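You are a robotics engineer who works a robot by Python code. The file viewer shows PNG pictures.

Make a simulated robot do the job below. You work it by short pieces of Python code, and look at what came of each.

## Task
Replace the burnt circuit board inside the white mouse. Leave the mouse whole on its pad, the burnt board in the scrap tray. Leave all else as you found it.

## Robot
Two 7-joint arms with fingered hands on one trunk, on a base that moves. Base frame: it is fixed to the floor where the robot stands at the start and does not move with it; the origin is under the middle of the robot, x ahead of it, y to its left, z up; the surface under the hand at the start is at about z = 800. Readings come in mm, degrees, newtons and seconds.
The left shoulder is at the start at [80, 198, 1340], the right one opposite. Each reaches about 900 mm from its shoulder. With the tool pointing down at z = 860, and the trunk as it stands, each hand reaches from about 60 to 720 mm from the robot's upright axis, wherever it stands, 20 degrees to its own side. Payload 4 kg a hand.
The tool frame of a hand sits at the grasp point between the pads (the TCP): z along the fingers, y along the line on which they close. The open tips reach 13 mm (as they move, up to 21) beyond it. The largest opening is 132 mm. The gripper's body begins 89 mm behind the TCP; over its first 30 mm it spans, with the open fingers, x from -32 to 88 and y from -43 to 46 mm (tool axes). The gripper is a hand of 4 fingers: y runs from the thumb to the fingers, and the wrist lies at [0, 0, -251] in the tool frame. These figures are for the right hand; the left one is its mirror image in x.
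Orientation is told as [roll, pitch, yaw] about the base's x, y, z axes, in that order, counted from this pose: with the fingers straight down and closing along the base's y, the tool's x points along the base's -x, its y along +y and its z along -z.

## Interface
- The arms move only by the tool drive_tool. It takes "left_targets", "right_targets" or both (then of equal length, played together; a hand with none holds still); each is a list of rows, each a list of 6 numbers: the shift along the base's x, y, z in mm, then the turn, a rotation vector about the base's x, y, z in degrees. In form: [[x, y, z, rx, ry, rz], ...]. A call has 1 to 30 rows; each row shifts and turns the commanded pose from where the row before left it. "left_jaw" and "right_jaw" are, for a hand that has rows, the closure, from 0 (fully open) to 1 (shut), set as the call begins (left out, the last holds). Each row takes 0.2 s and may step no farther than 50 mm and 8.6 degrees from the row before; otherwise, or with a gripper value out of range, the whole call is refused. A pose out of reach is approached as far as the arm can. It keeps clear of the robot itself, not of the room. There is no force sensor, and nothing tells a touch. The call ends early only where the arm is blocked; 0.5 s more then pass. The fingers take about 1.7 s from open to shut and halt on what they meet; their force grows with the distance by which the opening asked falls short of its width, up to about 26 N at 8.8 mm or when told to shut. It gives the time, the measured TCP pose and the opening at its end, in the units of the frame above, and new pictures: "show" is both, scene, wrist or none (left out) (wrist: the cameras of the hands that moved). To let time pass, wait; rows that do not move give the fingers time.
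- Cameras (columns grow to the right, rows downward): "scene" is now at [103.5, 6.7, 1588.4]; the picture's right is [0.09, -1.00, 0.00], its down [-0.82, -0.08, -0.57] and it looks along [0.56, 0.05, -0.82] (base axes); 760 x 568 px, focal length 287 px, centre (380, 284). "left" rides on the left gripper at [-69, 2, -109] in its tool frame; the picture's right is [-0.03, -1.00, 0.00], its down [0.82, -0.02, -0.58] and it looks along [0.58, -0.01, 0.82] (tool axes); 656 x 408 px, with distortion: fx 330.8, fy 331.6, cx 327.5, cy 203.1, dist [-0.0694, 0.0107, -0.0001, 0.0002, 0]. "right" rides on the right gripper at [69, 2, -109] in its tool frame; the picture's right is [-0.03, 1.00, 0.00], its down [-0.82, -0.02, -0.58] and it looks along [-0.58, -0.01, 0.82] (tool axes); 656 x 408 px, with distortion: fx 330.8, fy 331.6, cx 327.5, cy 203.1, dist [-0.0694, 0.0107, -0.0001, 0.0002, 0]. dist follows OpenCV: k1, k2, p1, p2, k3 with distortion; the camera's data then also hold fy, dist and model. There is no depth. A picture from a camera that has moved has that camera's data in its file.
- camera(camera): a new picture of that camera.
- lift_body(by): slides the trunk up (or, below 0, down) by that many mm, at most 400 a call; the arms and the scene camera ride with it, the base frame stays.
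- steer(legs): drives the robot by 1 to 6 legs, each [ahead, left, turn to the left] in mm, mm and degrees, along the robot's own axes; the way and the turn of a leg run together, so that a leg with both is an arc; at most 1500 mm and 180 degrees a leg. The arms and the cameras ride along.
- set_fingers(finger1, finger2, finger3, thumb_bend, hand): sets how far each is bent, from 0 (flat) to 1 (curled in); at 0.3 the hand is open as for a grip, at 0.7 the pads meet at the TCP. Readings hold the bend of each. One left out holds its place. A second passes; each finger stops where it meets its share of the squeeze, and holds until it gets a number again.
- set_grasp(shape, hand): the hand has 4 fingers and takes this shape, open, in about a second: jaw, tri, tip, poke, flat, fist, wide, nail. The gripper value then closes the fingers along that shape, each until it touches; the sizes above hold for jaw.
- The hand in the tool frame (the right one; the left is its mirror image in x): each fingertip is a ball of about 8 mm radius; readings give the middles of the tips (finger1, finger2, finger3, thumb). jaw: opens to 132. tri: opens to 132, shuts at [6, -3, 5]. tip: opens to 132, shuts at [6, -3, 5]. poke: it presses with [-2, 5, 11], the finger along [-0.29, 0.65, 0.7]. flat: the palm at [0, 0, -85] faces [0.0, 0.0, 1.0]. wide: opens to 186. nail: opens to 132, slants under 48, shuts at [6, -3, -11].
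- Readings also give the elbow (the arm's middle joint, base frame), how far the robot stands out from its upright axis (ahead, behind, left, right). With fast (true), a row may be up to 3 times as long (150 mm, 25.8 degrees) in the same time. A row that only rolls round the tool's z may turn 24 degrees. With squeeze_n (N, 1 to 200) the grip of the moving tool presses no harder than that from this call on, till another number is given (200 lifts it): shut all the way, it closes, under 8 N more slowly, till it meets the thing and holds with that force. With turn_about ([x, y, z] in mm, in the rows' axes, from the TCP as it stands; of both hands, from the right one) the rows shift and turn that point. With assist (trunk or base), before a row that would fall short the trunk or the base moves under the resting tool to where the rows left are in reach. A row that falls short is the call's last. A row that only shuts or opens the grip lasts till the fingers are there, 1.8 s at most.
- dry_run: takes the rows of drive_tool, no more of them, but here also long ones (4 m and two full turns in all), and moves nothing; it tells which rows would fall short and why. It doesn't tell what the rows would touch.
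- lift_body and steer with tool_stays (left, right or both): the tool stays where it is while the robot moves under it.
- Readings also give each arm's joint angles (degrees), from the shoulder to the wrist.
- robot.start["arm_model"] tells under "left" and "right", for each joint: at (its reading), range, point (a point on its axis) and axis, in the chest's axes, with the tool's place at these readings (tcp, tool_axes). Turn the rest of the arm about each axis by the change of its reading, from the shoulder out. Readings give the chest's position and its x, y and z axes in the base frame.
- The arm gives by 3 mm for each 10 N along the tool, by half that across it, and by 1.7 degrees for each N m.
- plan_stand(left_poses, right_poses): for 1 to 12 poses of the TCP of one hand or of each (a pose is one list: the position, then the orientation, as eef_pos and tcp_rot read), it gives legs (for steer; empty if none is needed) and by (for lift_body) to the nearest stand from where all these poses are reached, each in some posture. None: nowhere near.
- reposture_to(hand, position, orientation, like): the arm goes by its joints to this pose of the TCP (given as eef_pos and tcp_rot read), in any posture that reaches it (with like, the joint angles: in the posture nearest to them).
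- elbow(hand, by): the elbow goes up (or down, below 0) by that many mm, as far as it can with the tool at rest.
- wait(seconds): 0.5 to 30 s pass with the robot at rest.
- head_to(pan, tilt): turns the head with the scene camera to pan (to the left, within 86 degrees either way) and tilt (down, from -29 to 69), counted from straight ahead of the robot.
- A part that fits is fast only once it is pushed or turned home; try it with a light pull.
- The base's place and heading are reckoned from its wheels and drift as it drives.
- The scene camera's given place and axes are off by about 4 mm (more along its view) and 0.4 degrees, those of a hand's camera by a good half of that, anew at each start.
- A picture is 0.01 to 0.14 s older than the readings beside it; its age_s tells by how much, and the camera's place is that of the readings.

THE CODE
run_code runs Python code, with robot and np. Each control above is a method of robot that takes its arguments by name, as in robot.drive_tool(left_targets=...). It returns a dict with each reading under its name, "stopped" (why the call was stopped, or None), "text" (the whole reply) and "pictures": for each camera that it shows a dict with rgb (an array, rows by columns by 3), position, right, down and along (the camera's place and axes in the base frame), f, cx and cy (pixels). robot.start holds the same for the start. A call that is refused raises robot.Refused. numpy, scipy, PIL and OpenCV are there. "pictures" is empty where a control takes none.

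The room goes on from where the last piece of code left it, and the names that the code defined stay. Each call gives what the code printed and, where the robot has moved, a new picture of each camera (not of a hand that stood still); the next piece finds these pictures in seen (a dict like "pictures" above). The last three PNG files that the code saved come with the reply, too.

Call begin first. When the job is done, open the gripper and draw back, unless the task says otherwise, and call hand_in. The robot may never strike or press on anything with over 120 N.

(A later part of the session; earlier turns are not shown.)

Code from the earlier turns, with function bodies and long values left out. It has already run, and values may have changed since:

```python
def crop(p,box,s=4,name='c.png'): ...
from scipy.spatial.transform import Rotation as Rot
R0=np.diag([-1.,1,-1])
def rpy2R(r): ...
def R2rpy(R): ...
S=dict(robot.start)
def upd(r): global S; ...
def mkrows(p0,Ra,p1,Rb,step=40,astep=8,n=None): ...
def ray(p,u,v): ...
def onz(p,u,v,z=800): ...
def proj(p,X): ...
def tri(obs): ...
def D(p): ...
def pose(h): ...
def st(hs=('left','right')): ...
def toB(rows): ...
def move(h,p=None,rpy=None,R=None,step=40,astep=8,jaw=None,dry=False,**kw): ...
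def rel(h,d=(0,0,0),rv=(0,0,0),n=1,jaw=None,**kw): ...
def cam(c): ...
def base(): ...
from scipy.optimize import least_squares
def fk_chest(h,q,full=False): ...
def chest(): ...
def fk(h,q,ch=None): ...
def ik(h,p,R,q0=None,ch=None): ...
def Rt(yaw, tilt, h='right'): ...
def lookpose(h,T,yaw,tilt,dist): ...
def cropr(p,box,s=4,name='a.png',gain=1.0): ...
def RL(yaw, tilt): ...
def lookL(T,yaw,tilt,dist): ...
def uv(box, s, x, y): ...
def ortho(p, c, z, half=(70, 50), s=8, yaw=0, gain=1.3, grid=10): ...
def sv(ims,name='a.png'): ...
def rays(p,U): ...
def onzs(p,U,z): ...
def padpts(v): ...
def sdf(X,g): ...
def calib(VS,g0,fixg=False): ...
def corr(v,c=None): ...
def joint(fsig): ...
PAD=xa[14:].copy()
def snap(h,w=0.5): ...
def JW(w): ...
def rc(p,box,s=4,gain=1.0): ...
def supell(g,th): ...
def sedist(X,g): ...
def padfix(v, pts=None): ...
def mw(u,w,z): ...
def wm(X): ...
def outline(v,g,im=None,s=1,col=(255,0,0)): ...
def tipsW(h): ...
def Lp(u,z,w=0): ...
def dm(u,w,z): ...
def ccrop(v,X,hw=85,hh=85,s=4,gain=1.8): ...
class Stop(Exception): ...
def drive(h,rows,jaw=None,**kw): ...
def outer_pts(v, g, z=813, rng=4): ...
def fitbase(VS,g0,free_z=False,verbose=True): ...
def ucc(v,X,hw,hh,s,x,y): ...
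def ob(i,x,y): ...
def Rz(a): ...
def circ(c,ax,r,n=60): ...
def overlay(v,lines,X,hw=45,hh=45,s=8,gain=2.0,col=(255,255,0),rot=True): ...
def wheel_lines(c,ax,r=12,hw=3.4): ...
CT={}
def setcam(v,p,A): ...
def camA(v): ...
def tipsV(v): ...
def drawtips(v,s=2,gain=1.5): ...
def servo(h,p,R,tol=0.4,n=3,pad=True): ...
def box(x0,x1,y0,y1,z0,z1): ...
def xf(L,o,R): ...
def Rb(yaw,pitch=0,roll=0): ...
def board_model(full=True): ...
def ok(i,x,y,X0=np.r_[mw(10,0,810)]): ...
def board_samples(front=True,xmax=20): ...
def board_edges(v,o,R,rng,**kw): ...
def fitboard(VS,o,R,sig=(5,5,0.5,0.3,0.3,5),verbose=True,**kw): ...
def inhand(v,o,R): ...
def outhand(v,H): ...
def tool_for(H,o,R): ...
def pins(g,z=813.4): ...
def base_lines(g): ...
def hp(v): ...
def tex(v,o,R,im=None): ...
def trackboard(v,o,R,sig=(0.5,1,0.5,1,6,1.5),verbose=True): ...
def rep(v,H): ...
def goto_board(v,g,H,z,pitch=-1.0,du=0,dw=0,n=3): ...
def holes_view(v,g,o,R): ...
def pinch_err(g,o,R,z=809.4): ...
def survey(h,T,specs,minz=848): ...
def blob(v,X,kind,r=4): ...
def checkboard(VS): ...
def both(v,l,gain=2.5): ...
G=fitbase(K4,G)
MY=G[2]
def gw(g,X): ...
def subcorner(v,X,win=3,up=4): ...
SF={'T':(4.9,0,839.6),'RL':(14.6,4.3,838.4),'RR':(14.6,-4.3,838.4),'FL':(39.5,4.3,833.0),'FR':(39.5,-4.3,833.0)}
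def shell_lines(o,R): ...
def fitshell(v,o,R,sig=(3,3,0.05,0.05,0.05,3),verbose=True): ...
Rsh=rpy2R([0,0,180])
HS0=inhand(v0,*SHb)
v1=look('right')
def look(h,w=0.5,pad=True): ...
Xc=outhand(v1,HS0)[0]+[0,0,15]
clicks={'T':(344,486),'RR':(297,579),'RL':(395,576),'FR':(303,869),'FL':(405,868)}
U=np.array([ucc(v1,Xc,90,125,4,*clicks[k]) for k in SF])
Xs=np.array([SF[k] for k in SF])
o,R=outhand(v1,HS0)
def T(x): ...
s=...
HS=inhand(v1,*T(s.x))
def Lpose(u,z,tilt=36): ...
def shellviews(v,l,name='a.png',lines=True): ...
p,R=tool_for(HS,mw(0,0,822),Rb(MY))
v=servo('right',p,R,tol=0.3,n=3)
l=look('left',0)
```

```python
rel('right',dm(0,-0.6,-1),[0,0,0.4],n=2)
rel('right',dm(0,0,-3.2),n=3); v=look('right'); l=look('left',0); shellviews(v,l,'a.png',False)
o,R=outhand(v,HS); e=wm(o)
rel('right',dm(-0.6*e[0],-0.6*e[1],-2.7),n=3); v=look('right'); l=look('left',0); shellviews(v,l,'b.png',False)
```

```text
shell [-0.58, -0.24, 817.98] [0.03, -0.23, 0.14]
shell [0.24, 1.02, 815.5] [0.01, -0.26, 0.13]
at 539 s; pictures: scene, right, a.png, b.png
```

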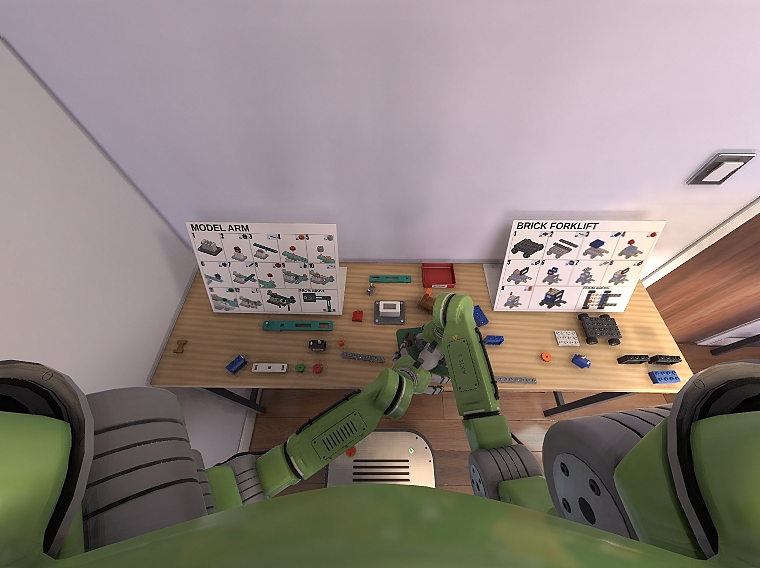

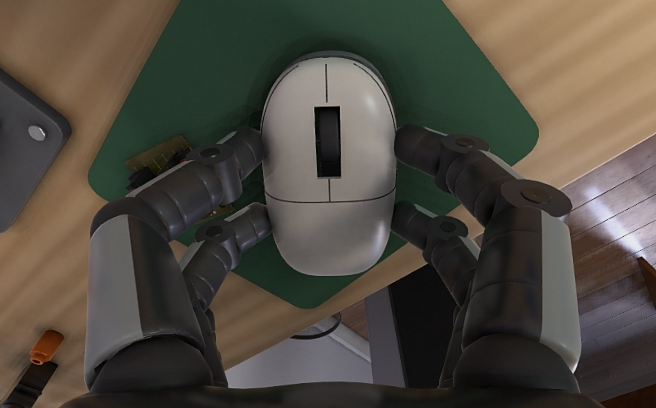

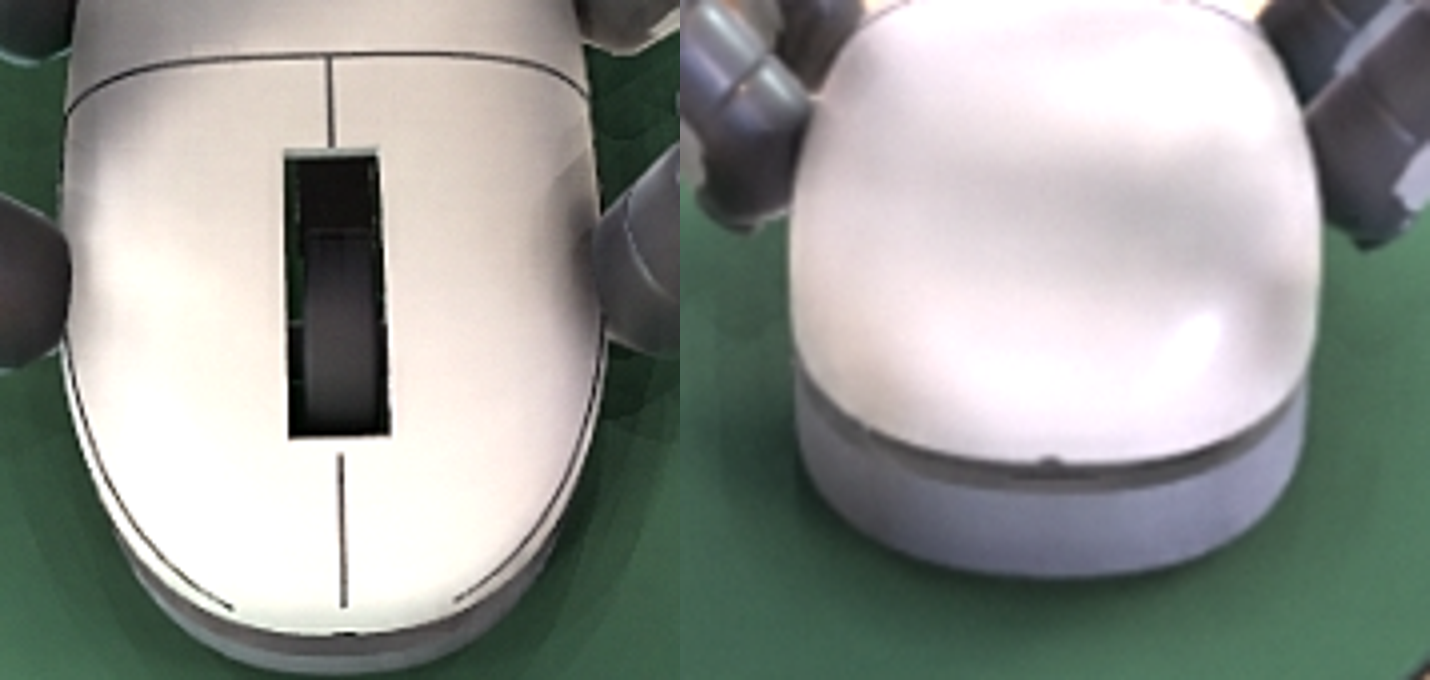

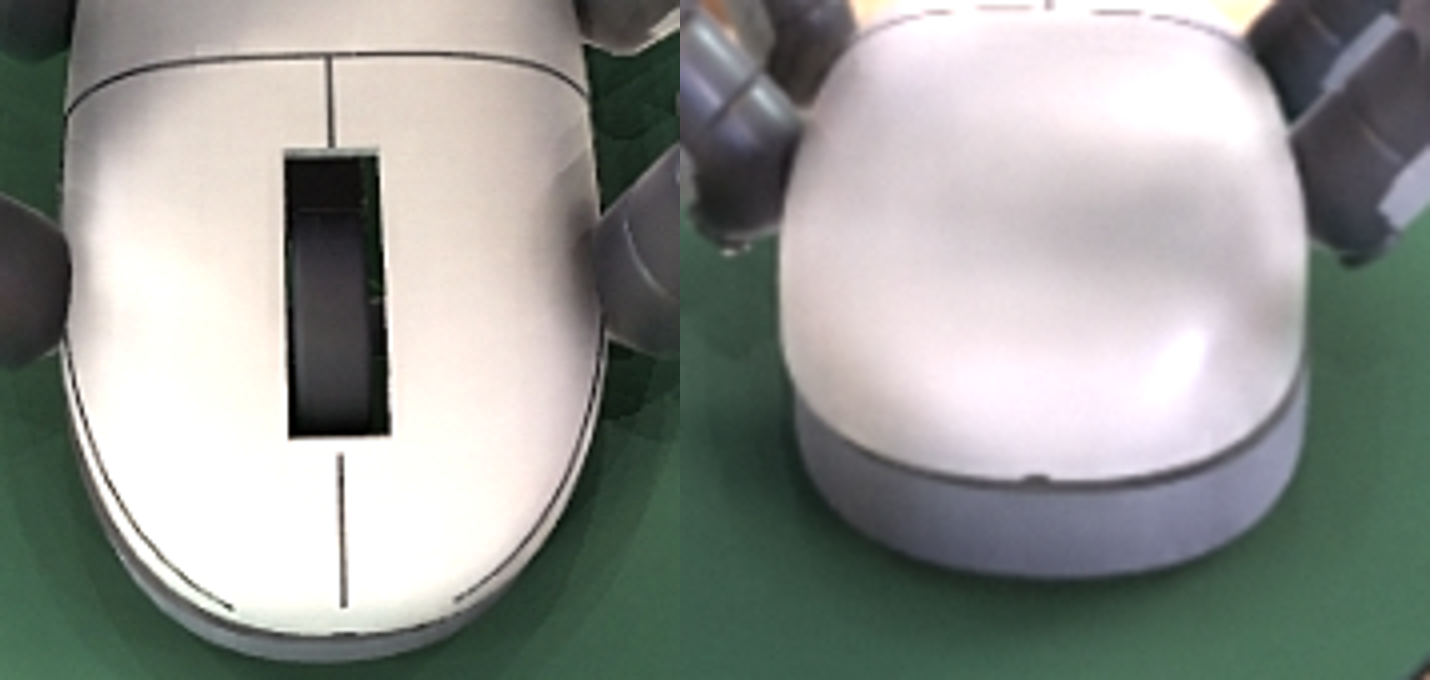

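```python
rel('right',dm(-0.1,-0.9,0)); v=look('right'); e=wm(outhand(v,HS)[0]); print(e)
rel('right',dm(-0.5*e[0],-0.5*e[1],-1.3),n=2); v=look('right'); l=look('left',0); shellviews(v,l,'a.png',False)
e=wm(outhand(v,HS)[0])
rel('right',dm(-0.5*e[0],-0.5*e[1],-1.5),n=2); v=look('right'); l=look('left',0); shellviews(v,l,'b.png',False)
```

```text
[  0.1  -0.5 814.8]
shell [0.27, -1.01, 813.75] [0.04, -0.21, 0.13]
shell [0.63, 0.06, 813.65] [0.09, -0.29, 0.15]
at 543 s; pictures: scene, a.png, b.png
```

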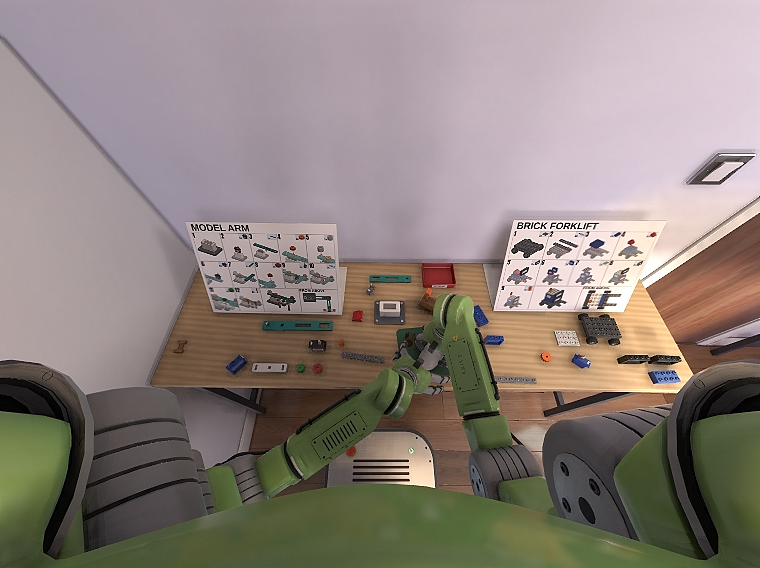

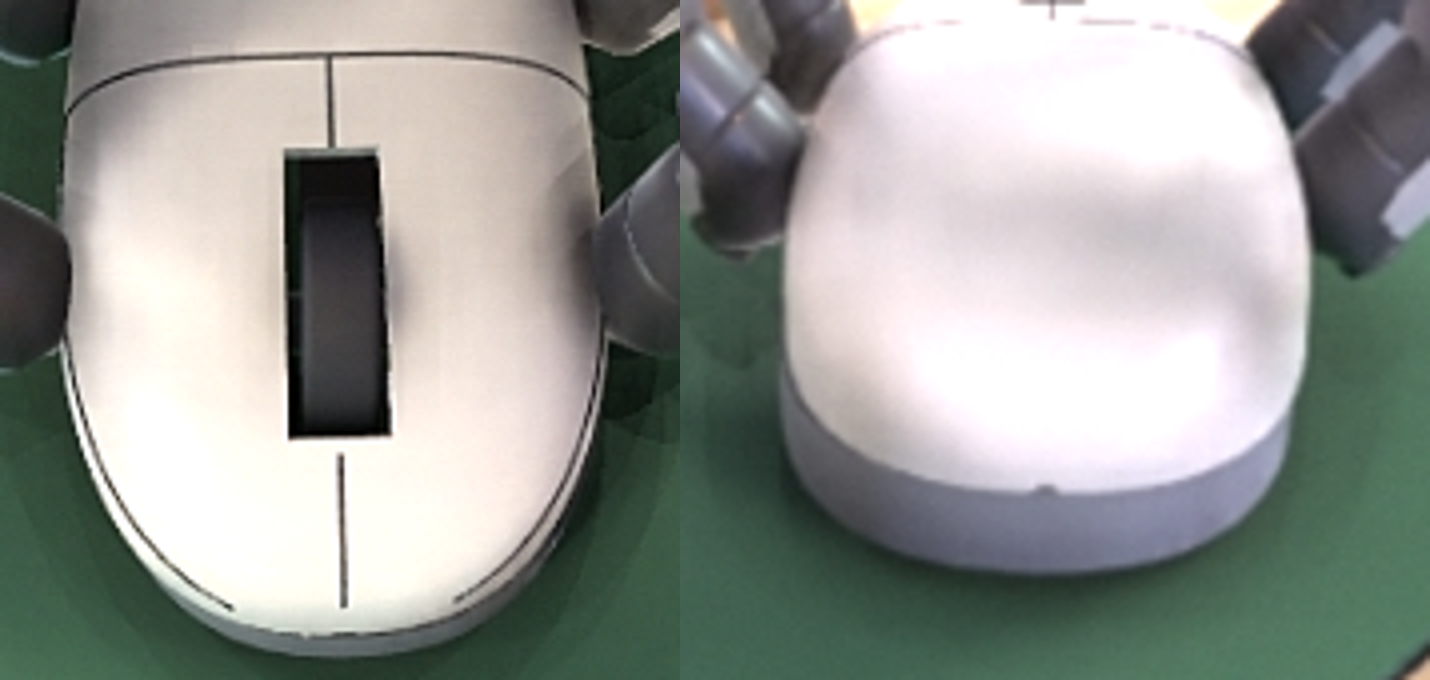

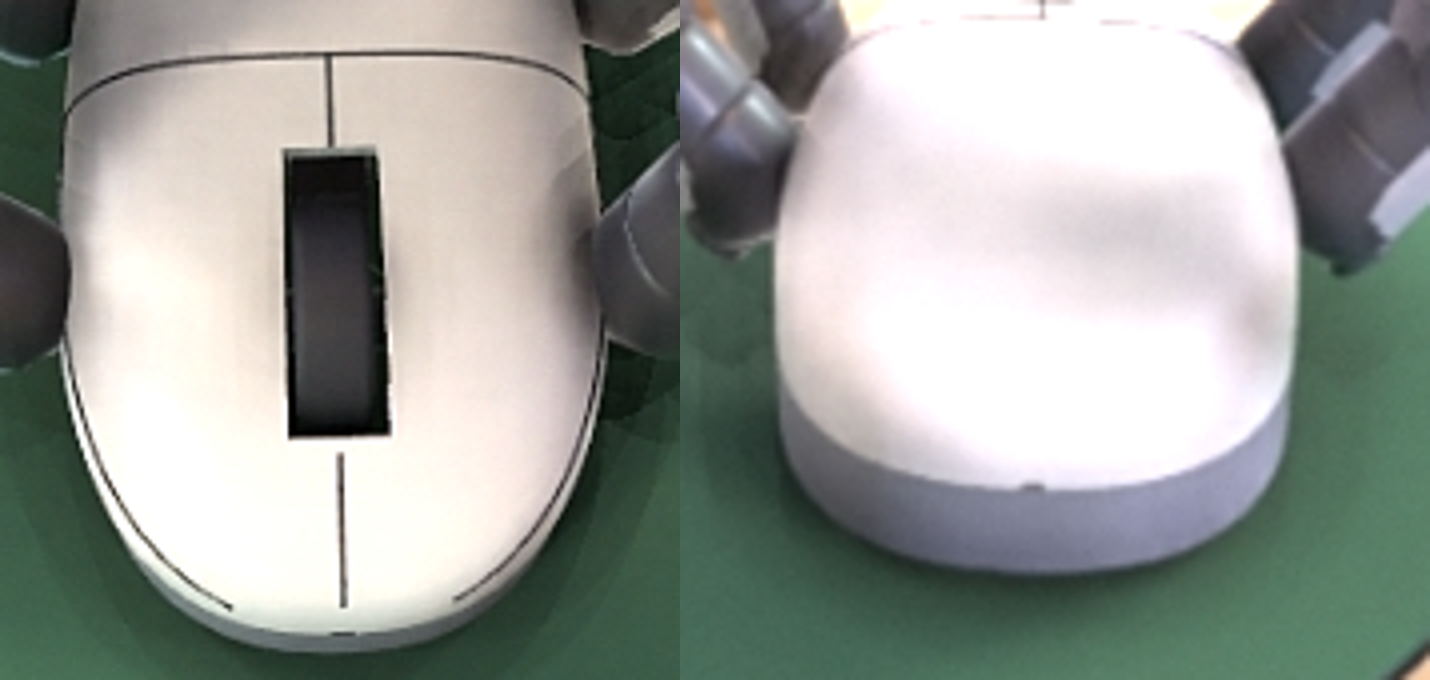

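```python
rel('right',jaw=1,squeeze_n=20)
rel('right',[0,0,-4.5],n=4); v=look('right'); l=look('left',0); shellviews(v,l,'a.png',False)
rel('right',[0,0,5.5],n=3); rel('right',[0,0,4],n=4); v=look('right'); l=look('left',0); shellviews(v,l,'b.png',False)
```

```text
shell [0.69, 0.17, 813.1] [0.2, -0.5, 0.16]
shell [0.61, -0.31, 816.83] [0.01, -0.21, 0.14]
at 548 s; pictures: scene, right, a.png, b.png
```

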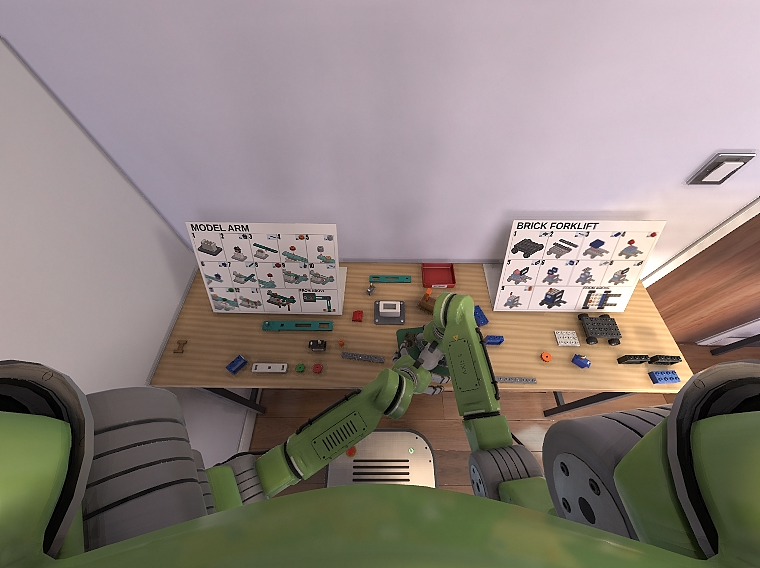

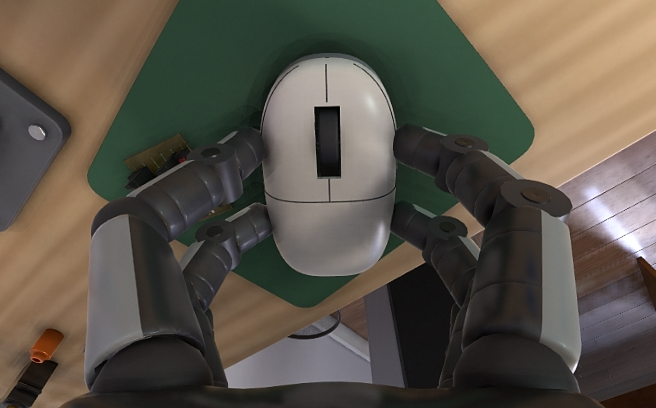

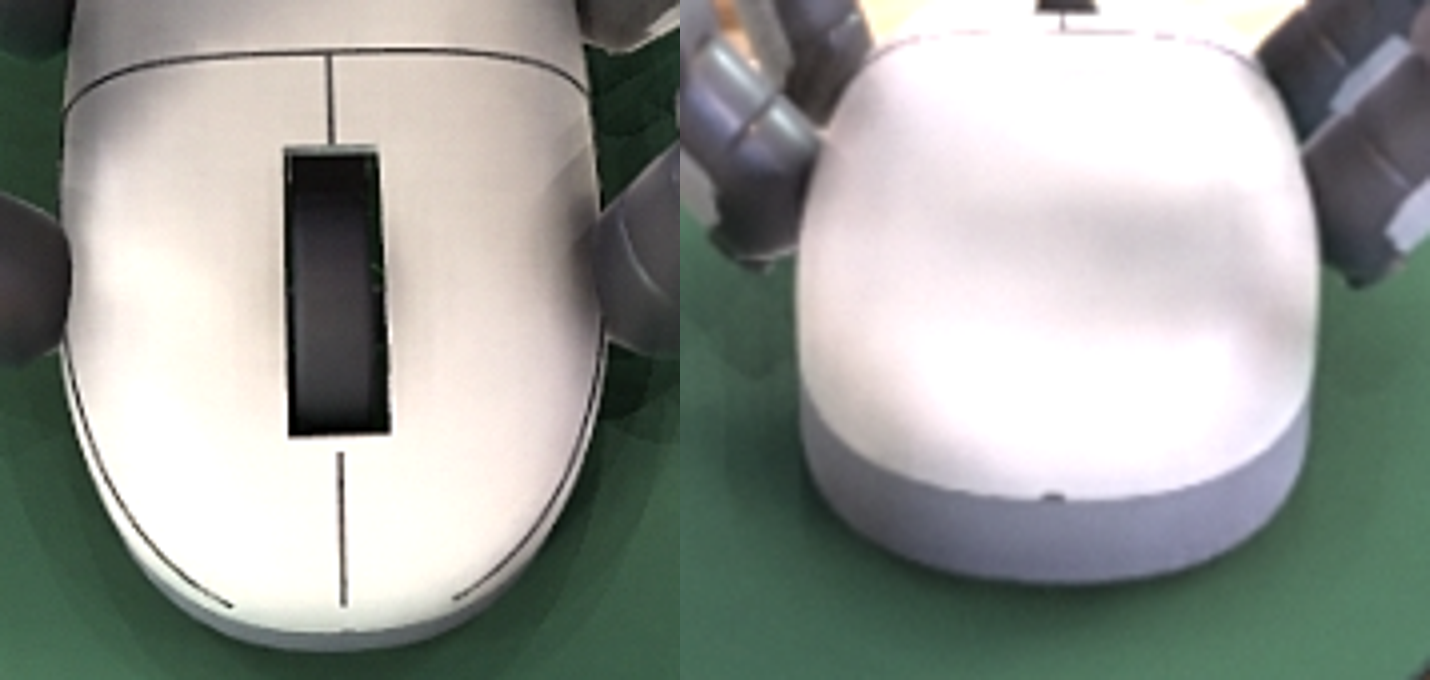

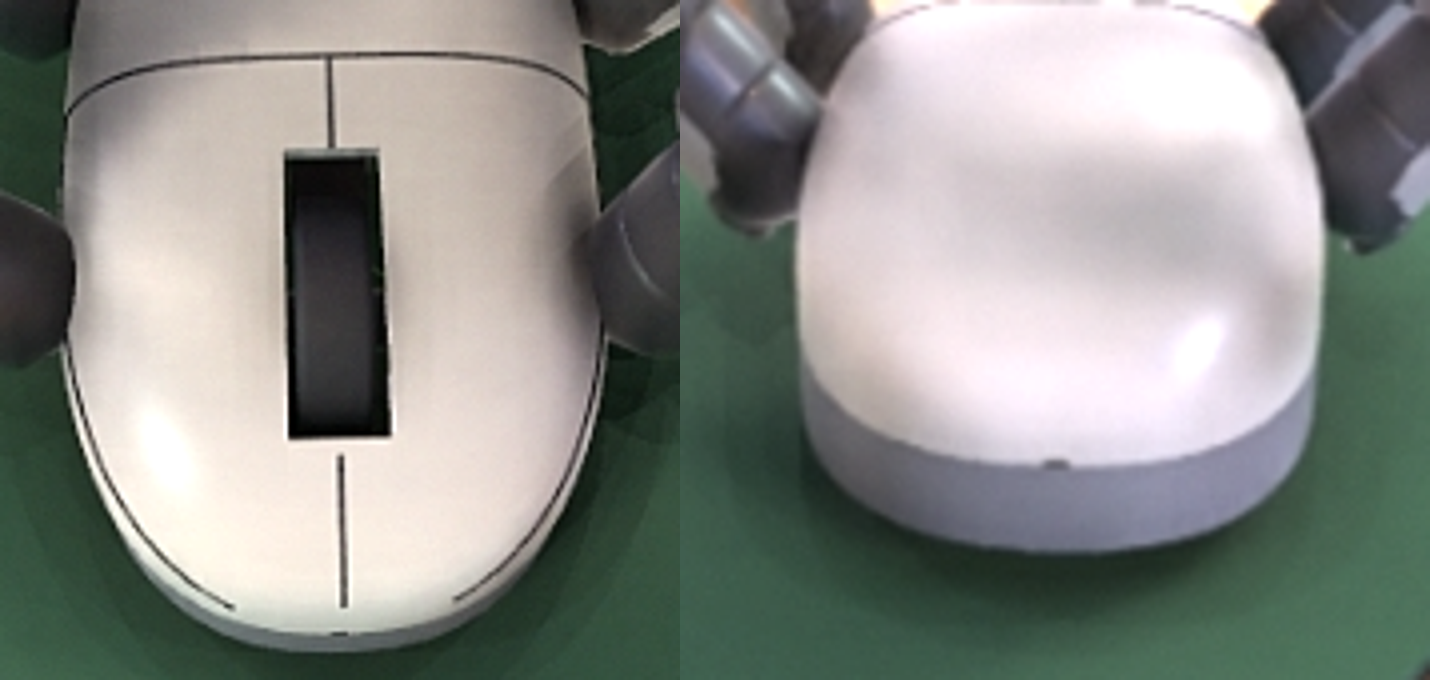

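```python
rel('left',dm(-20,0,50),n=3); move('left',[450,500,930],R=RL(-30,10),step=25,astep=6)
rel('right',jaw=1,squeeze_n=14); rel('right',[0,0,8],n=2)
p,R=tool_for(HS,np.array([500,240,825]),Rb(5.3)); move('right',p,R=R,step=8,astep=5)
v=look('right'); z=outhand(v,HS)[0][2]; print(z)
rel('right',[0,0,813.2-z],n=6); v=look('right'); print(outhand(v,HS)[0])
rel('right',jaw=JW(72)); upd(robot.wait(seconds=0.5)); rel('right',[0,0,50],n=5)
move('right',[520,290,885],[0,0,90],step=15); move('right',[525,330,875],[0,0,-20],step=15,jaw=JW(36))
v=look('right'); st('right')
OB2=(np.array([519.9,336.8,804.7]),Rb(-20))
sv(overlay(v,xf(board_model(),*OB2),OB2[0]+OB2[1]@[18,0,8],60,60,7,1.8))
```

```text
825.6582927294779
[499.  239.7 814. ]
right [522.7 329.8 872.9] [ -0.2   0.1 -19.6] w 35.6 j [-18.2, -11.2, 24.3, 92.8, 129.8, 134.6, 77.2]
at 567 s; pictures: scene, right, left, a.png
```

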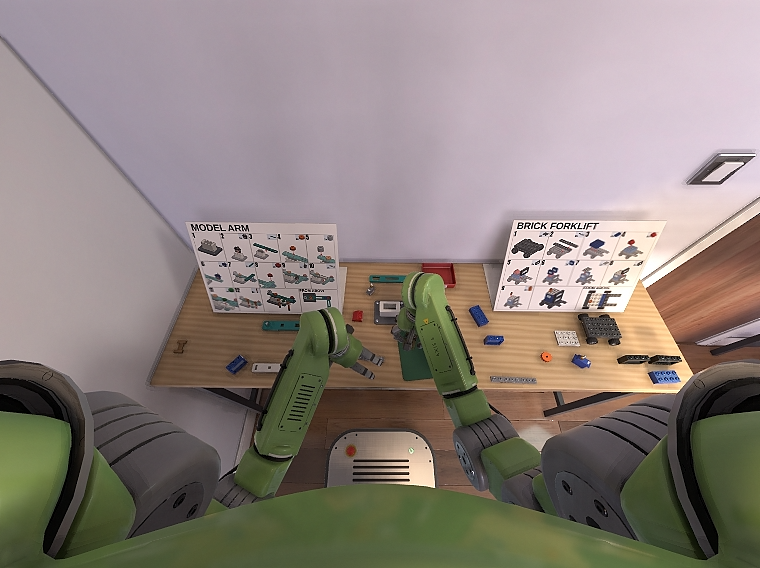

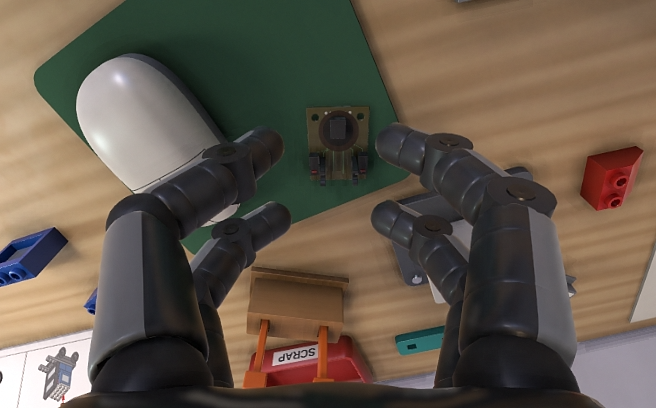

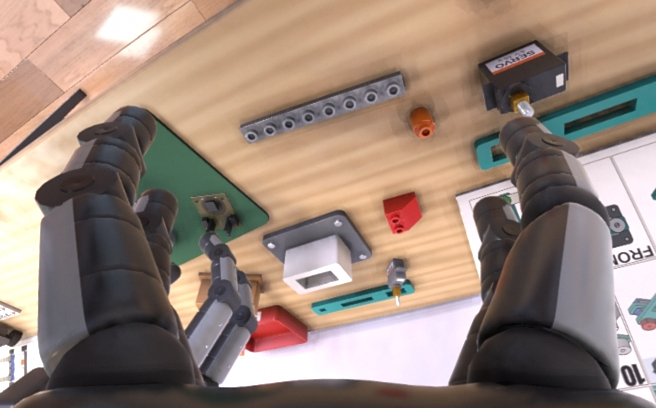

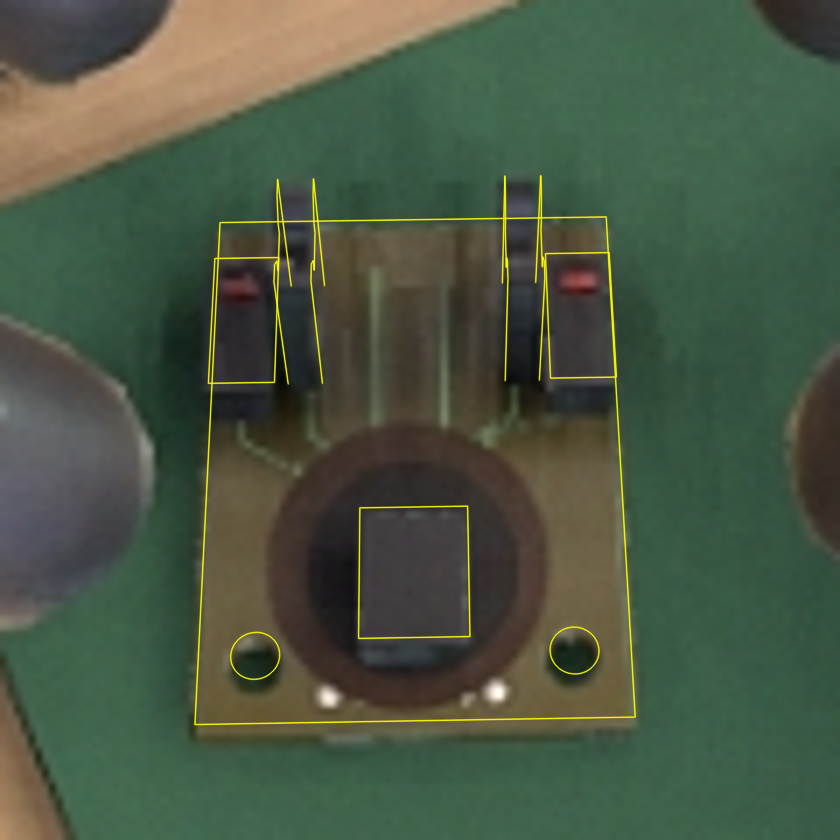

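```python
OB2=(np.array([519.4,337.0,804.2]),Rb(-20)); Ro=rpy2R([0,0,-20])
GT=OB2[0]+OB2[1]@np.array([29.6,0,16.5]); Po=GT-Ro@np.array([-18,0,5])
v=servo('right',Po+[0,0,14],Ro,n=2); v=servo('right',Po,Ro,n=2); print((tipsV(v)[[1,2]]-OB2[0])@OB2[1])
a=overlay(v,xf(board_model(),*OB2),GT,70,60,5,2)
rel('right',jaw=1,squeeze_n=7); upd(robot.wait(seconds=1)); print(S['right_fingertips'])
rel('right',[0,0,15],n=4); v=look('right'); b=overlay(v,[],GT+[0,0,15],70,60,5,2); sv([a,b])
```

```text
err [7.15, 3.22, -32.51] [0.17, -0.1, -0.49] 67
  err [1.04, -0.44, -0.42] [-0.2, 0.24, 0.05] 49
  err [0.32, 0.39, -13.87] [0.32, -0.32, 0.03] 49
  err [0.25, 0.44, -0.73] [-0.15, 0.08, 0.05] 43
[[ 29.8  27.   16.4]
 [ 29.6 -25.3  16.6]]
[[17.8, 5.9, 3.2], [-18.9, 17.7, 4.8], [-18.0, -15.6, 5.4], [18.1, -4.8, 3.3]]
at 579 s; pictures: scene, right, a.png
```

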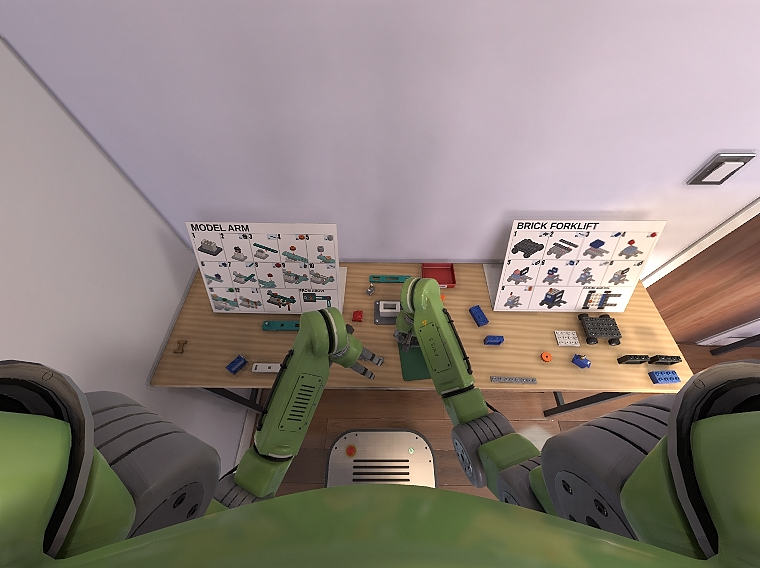

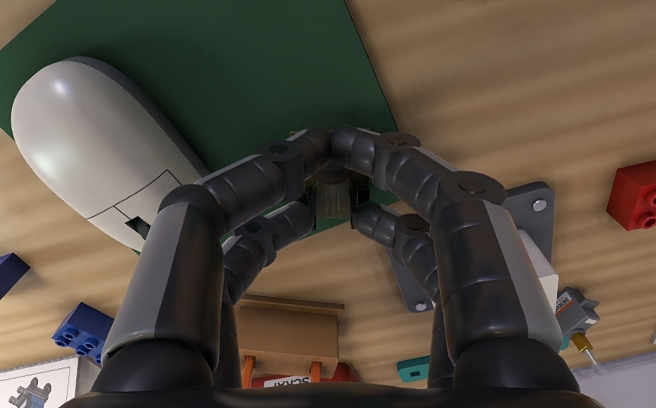

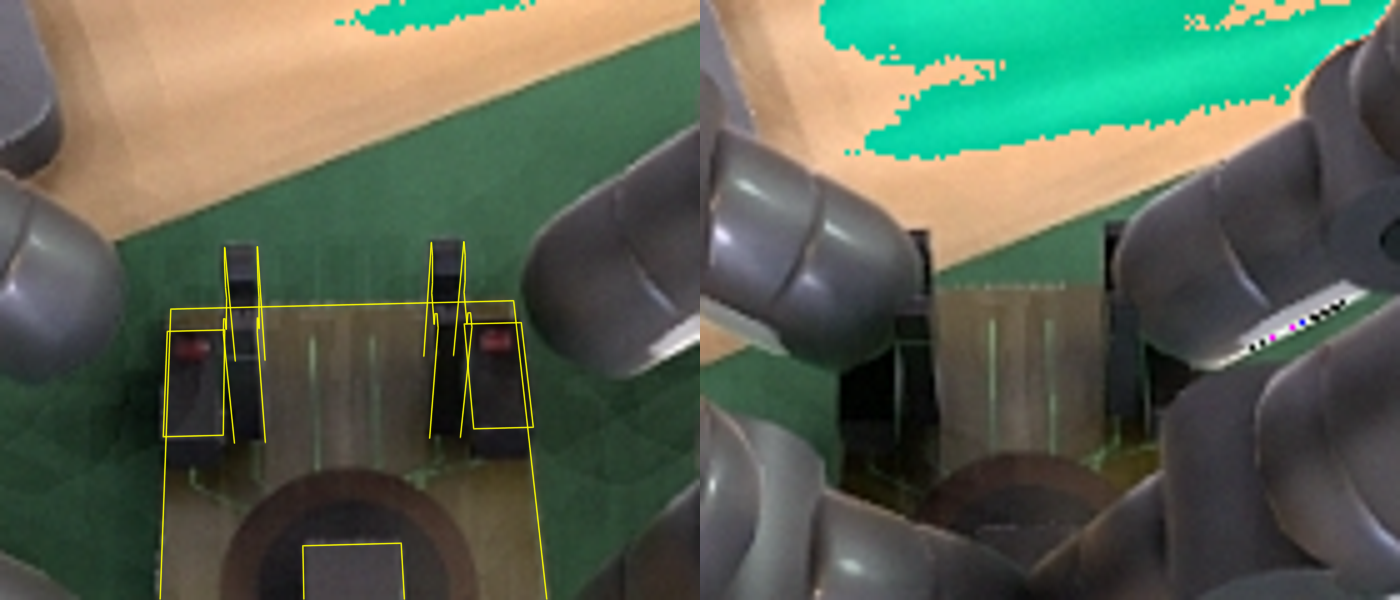

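```python
rel('right',[0,0,50],n=3); move('right',[540,250,940],[0,0,0],step=20); move('right',[600,212,945],[0,0,0],step=20)
v=look('right'); TV=[v]; st('right')
sv([ortho(v,(775,212),828,half=(80,80),s=4,grid=10,gain=1.5),ortho(cam('scene'),(775,212),828,half=(80,80),s=4,grid=10,gain=1.3)])
for dz in (0,-40,-80):
    c,C=chest(); print(dz,[ (np.round(ik('right',np.array([768,212,z]),rpy2R([0,0,0]),ch=(c+[0,0,dz],C))[1],1)) for z in (830,930)])
print(chest()[0],base())
```

```text
right [601.4 213.4 944. ] [-0.3 -0.  -0.2] w 5.7 j [1.2, -5.8, 41.0, 77.5, 119.6, 147.7, 28.4]
0 [np.float64(3.7), np.float64(0.0)]
-40 [np.float64(0.0), np.float64(0.0)]
-80 [np.float64(0.0), np.float64(0.0)]
[ 118.7  425.  1395.8] (np.float64(114.9932140713814), np.float64(424.19693624251164), -0.3000000000000007)
at 585 s; pictures: scene, right, a.png
```

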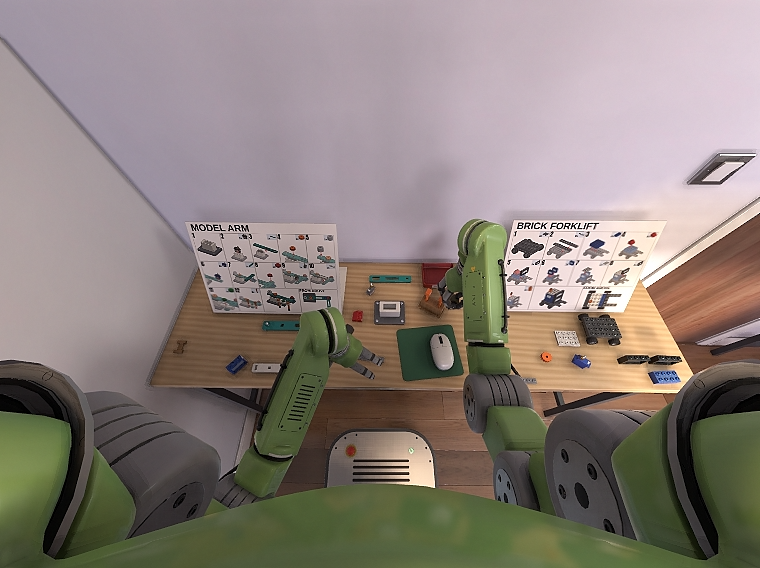

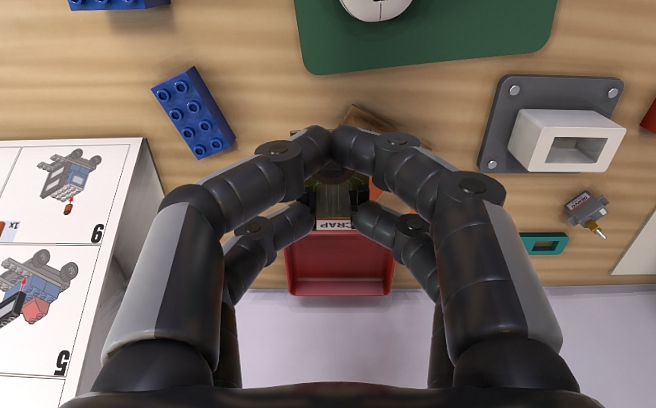

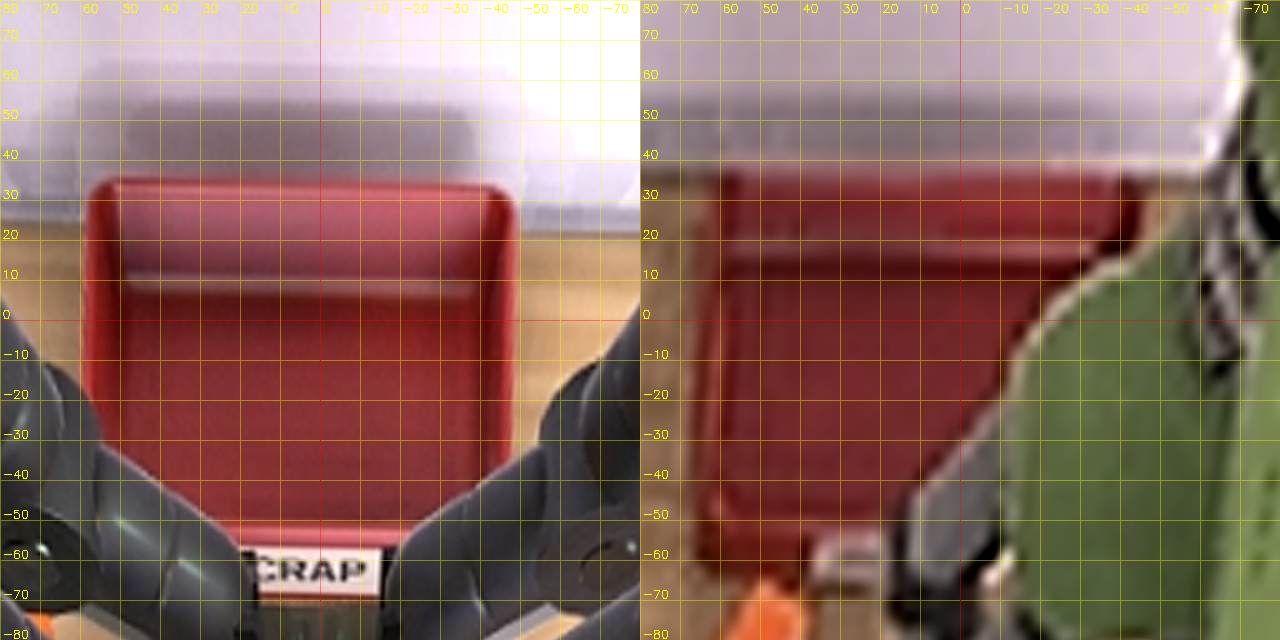

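```python
r=upd(robot.lift_body(by=-45,tool_stays='both')); st()
move('right',[735,215,945],[0,0,0],step=20,dry=True)
move('right',[735,215,945],[0,0,0],step=20)
v=look('right',pad=False); TV.append(v); print(S['stands out'])
move('right',[757,217,880],[0,0,0],step=15)
v=look('right',pad=False); TV.append(v); st('right'); print(S['stands out'])
sv([ortho(x,(766,217),827,half=(75,75),s=3.2,grid=10,gain=1.5) for x in TV])
```

```text
left [453.6 501.6 929.7] [ -0.1  10.4 150.2] w 131.7 j [-24.2, -29.7, 30.2, 120.0, 125.1, 142.4, 29.4]
right [601.1 213.3 944. ] [-0.3 -0.  -0.2] w 5.7 j [1.2, -7.2, 47.2, 76.2, 111.6, 157.1, 20.3]
every row is in reach
right fingertips at the last pose, as now bent (base frame): [[744.0, -86.0, 941.0], [782.0, -89.0, 940.0], [769.0, -120.0, 940.0], [740.0, -96.0, 941.0]]
[680.0, 275.0, 304.0, 275.0]
right [757.2 216.1 880.2] [-0.1  0.   0.1] w 6.1 j [0.5, 38.0, 10.4, 46.9, 140.7, 116.9, 49.7]
[703.0, 275.0, 304.0, 275.0]
at 592 s; pictures: scene, right, a.png
```

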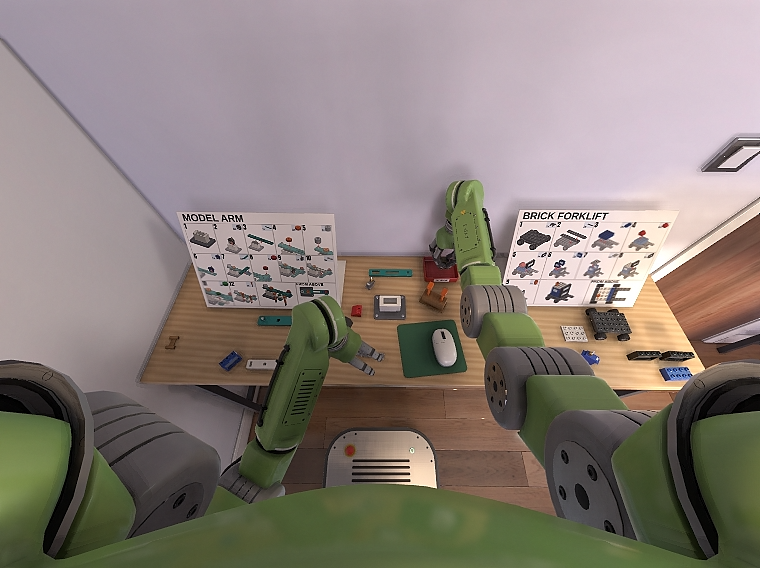

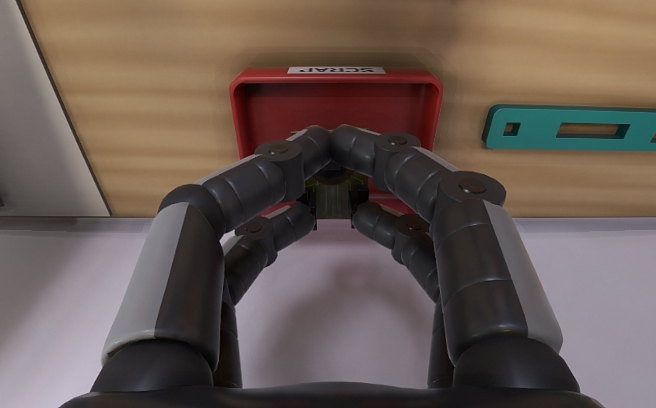

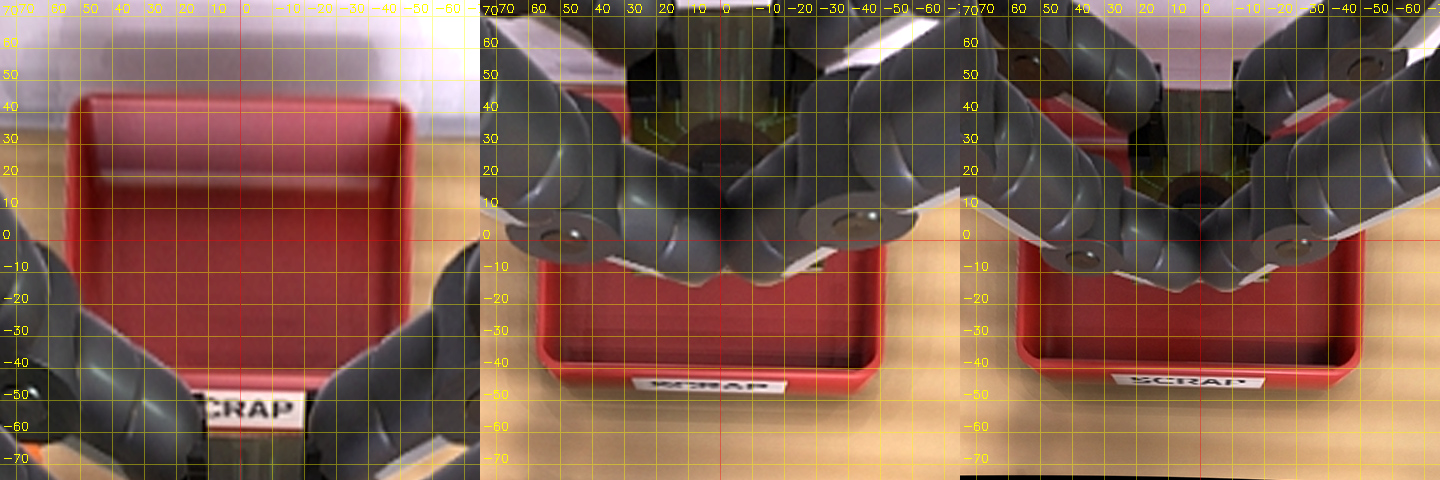

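```python
move('right',[762,219.5,850],[0,0,0],step=10)
v=look('right',pad=False); print(v['p'])
rel('right',np.array([762,219.5,829])-v['p'],n=5); v=look('right',pad=False); print(v['p'])
rel('right',[0,0,826.3-v['p'][2]],n=2); v=look('right',pad=False); print(v['p'])
rel('right',jaw=JW(29)); upd(robot.wait(seconds=0.7))
rel('right',[0,0,50],n=5); rel('right',[-15,0,65],n=4,jaw=JW(80))
move('right',[700,215,950],[0,0,0],step=20); v=look('right',pad=False)
sv(ccrop(v,[766,219,810],100,80,5,1.5))
```

```text
[763.7 219.9 848.9]
[762.6 218.7 828.4]
[762.7 219.3 826. ]
at 602 s; pictures: scene, right, a.png
```

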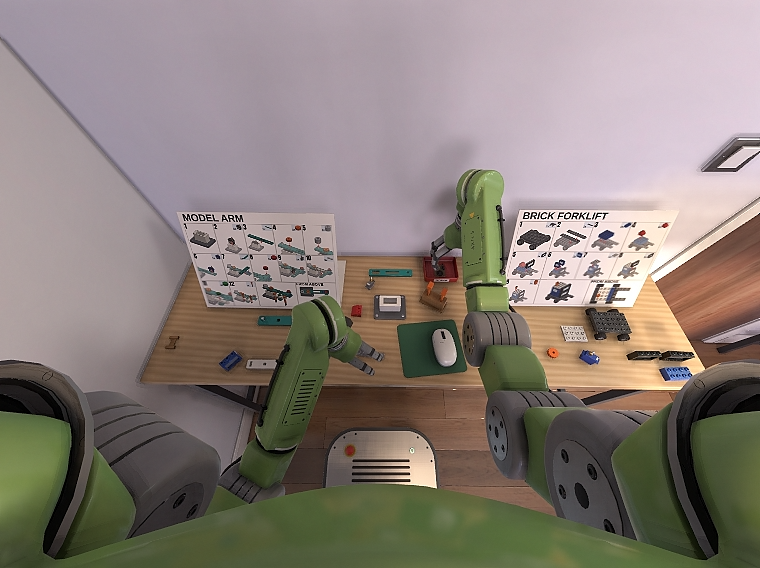

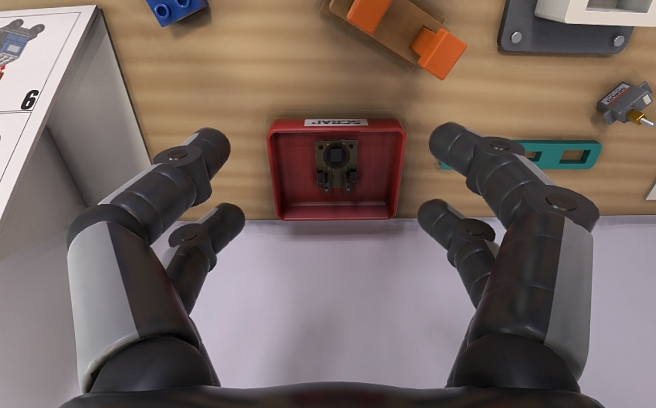

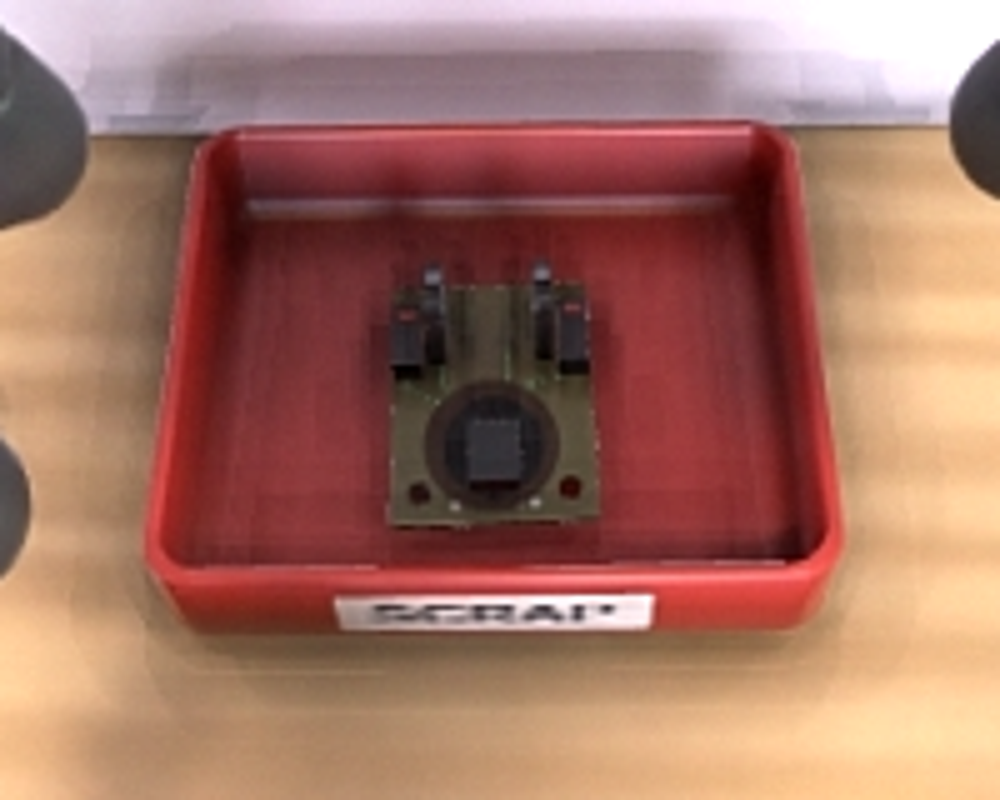

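```python
move('right',[560,225,950],[0,0,0],step=25)
r=upd(robot.lift_body(by=45,tool_stays='both'))
Rm=rpy2R([0,0,5.3])
move('right',[499,239.7,875],R=Rm,step=20)
v=look('right'); SM=fitshell(v,np.array([499,239.7,813]),Rb(5.3))
a=overlay(v,shell_lines(*SM),SM[0]+[0,0,15],70,100,4,1.3)
v=servo('right',np.r_[SM[0][:2],840],Rm,n=2); rel('right',[0,0,-14],n=3)
v=look('right'); print(v['p'])
rel('right',jaw=1,squeeze_n=10); upd(robot.wait(seconds=0.8)); print(S['right_fingertips'])
rel('right',[0,0,6],n=3); v=look('right'); l=look('left',0)
sv([a,overlay(v,[],v['p'],85,125,3.2,1.3)])
```

```text
shell [498.65, 239.7, 813.0] [-0.0, -0.0, 5.72] maxres 0.57
  err [1.28, 0.87, -33.67] [-0.18, 0.07, 0.24] 137
  err [-0.08, -0.36, 0.29] [-0.25, 0.31, -0.21] 142
[498.5 239.3 826.3]
[[17.4, 34.3, 4.5], [-17.8, 34.3, 4.7], [-17.4, -33.6, 5.6], [17.6, -34.1, 4.9]]
at 616 s; pictures: scene, right, a.png
```

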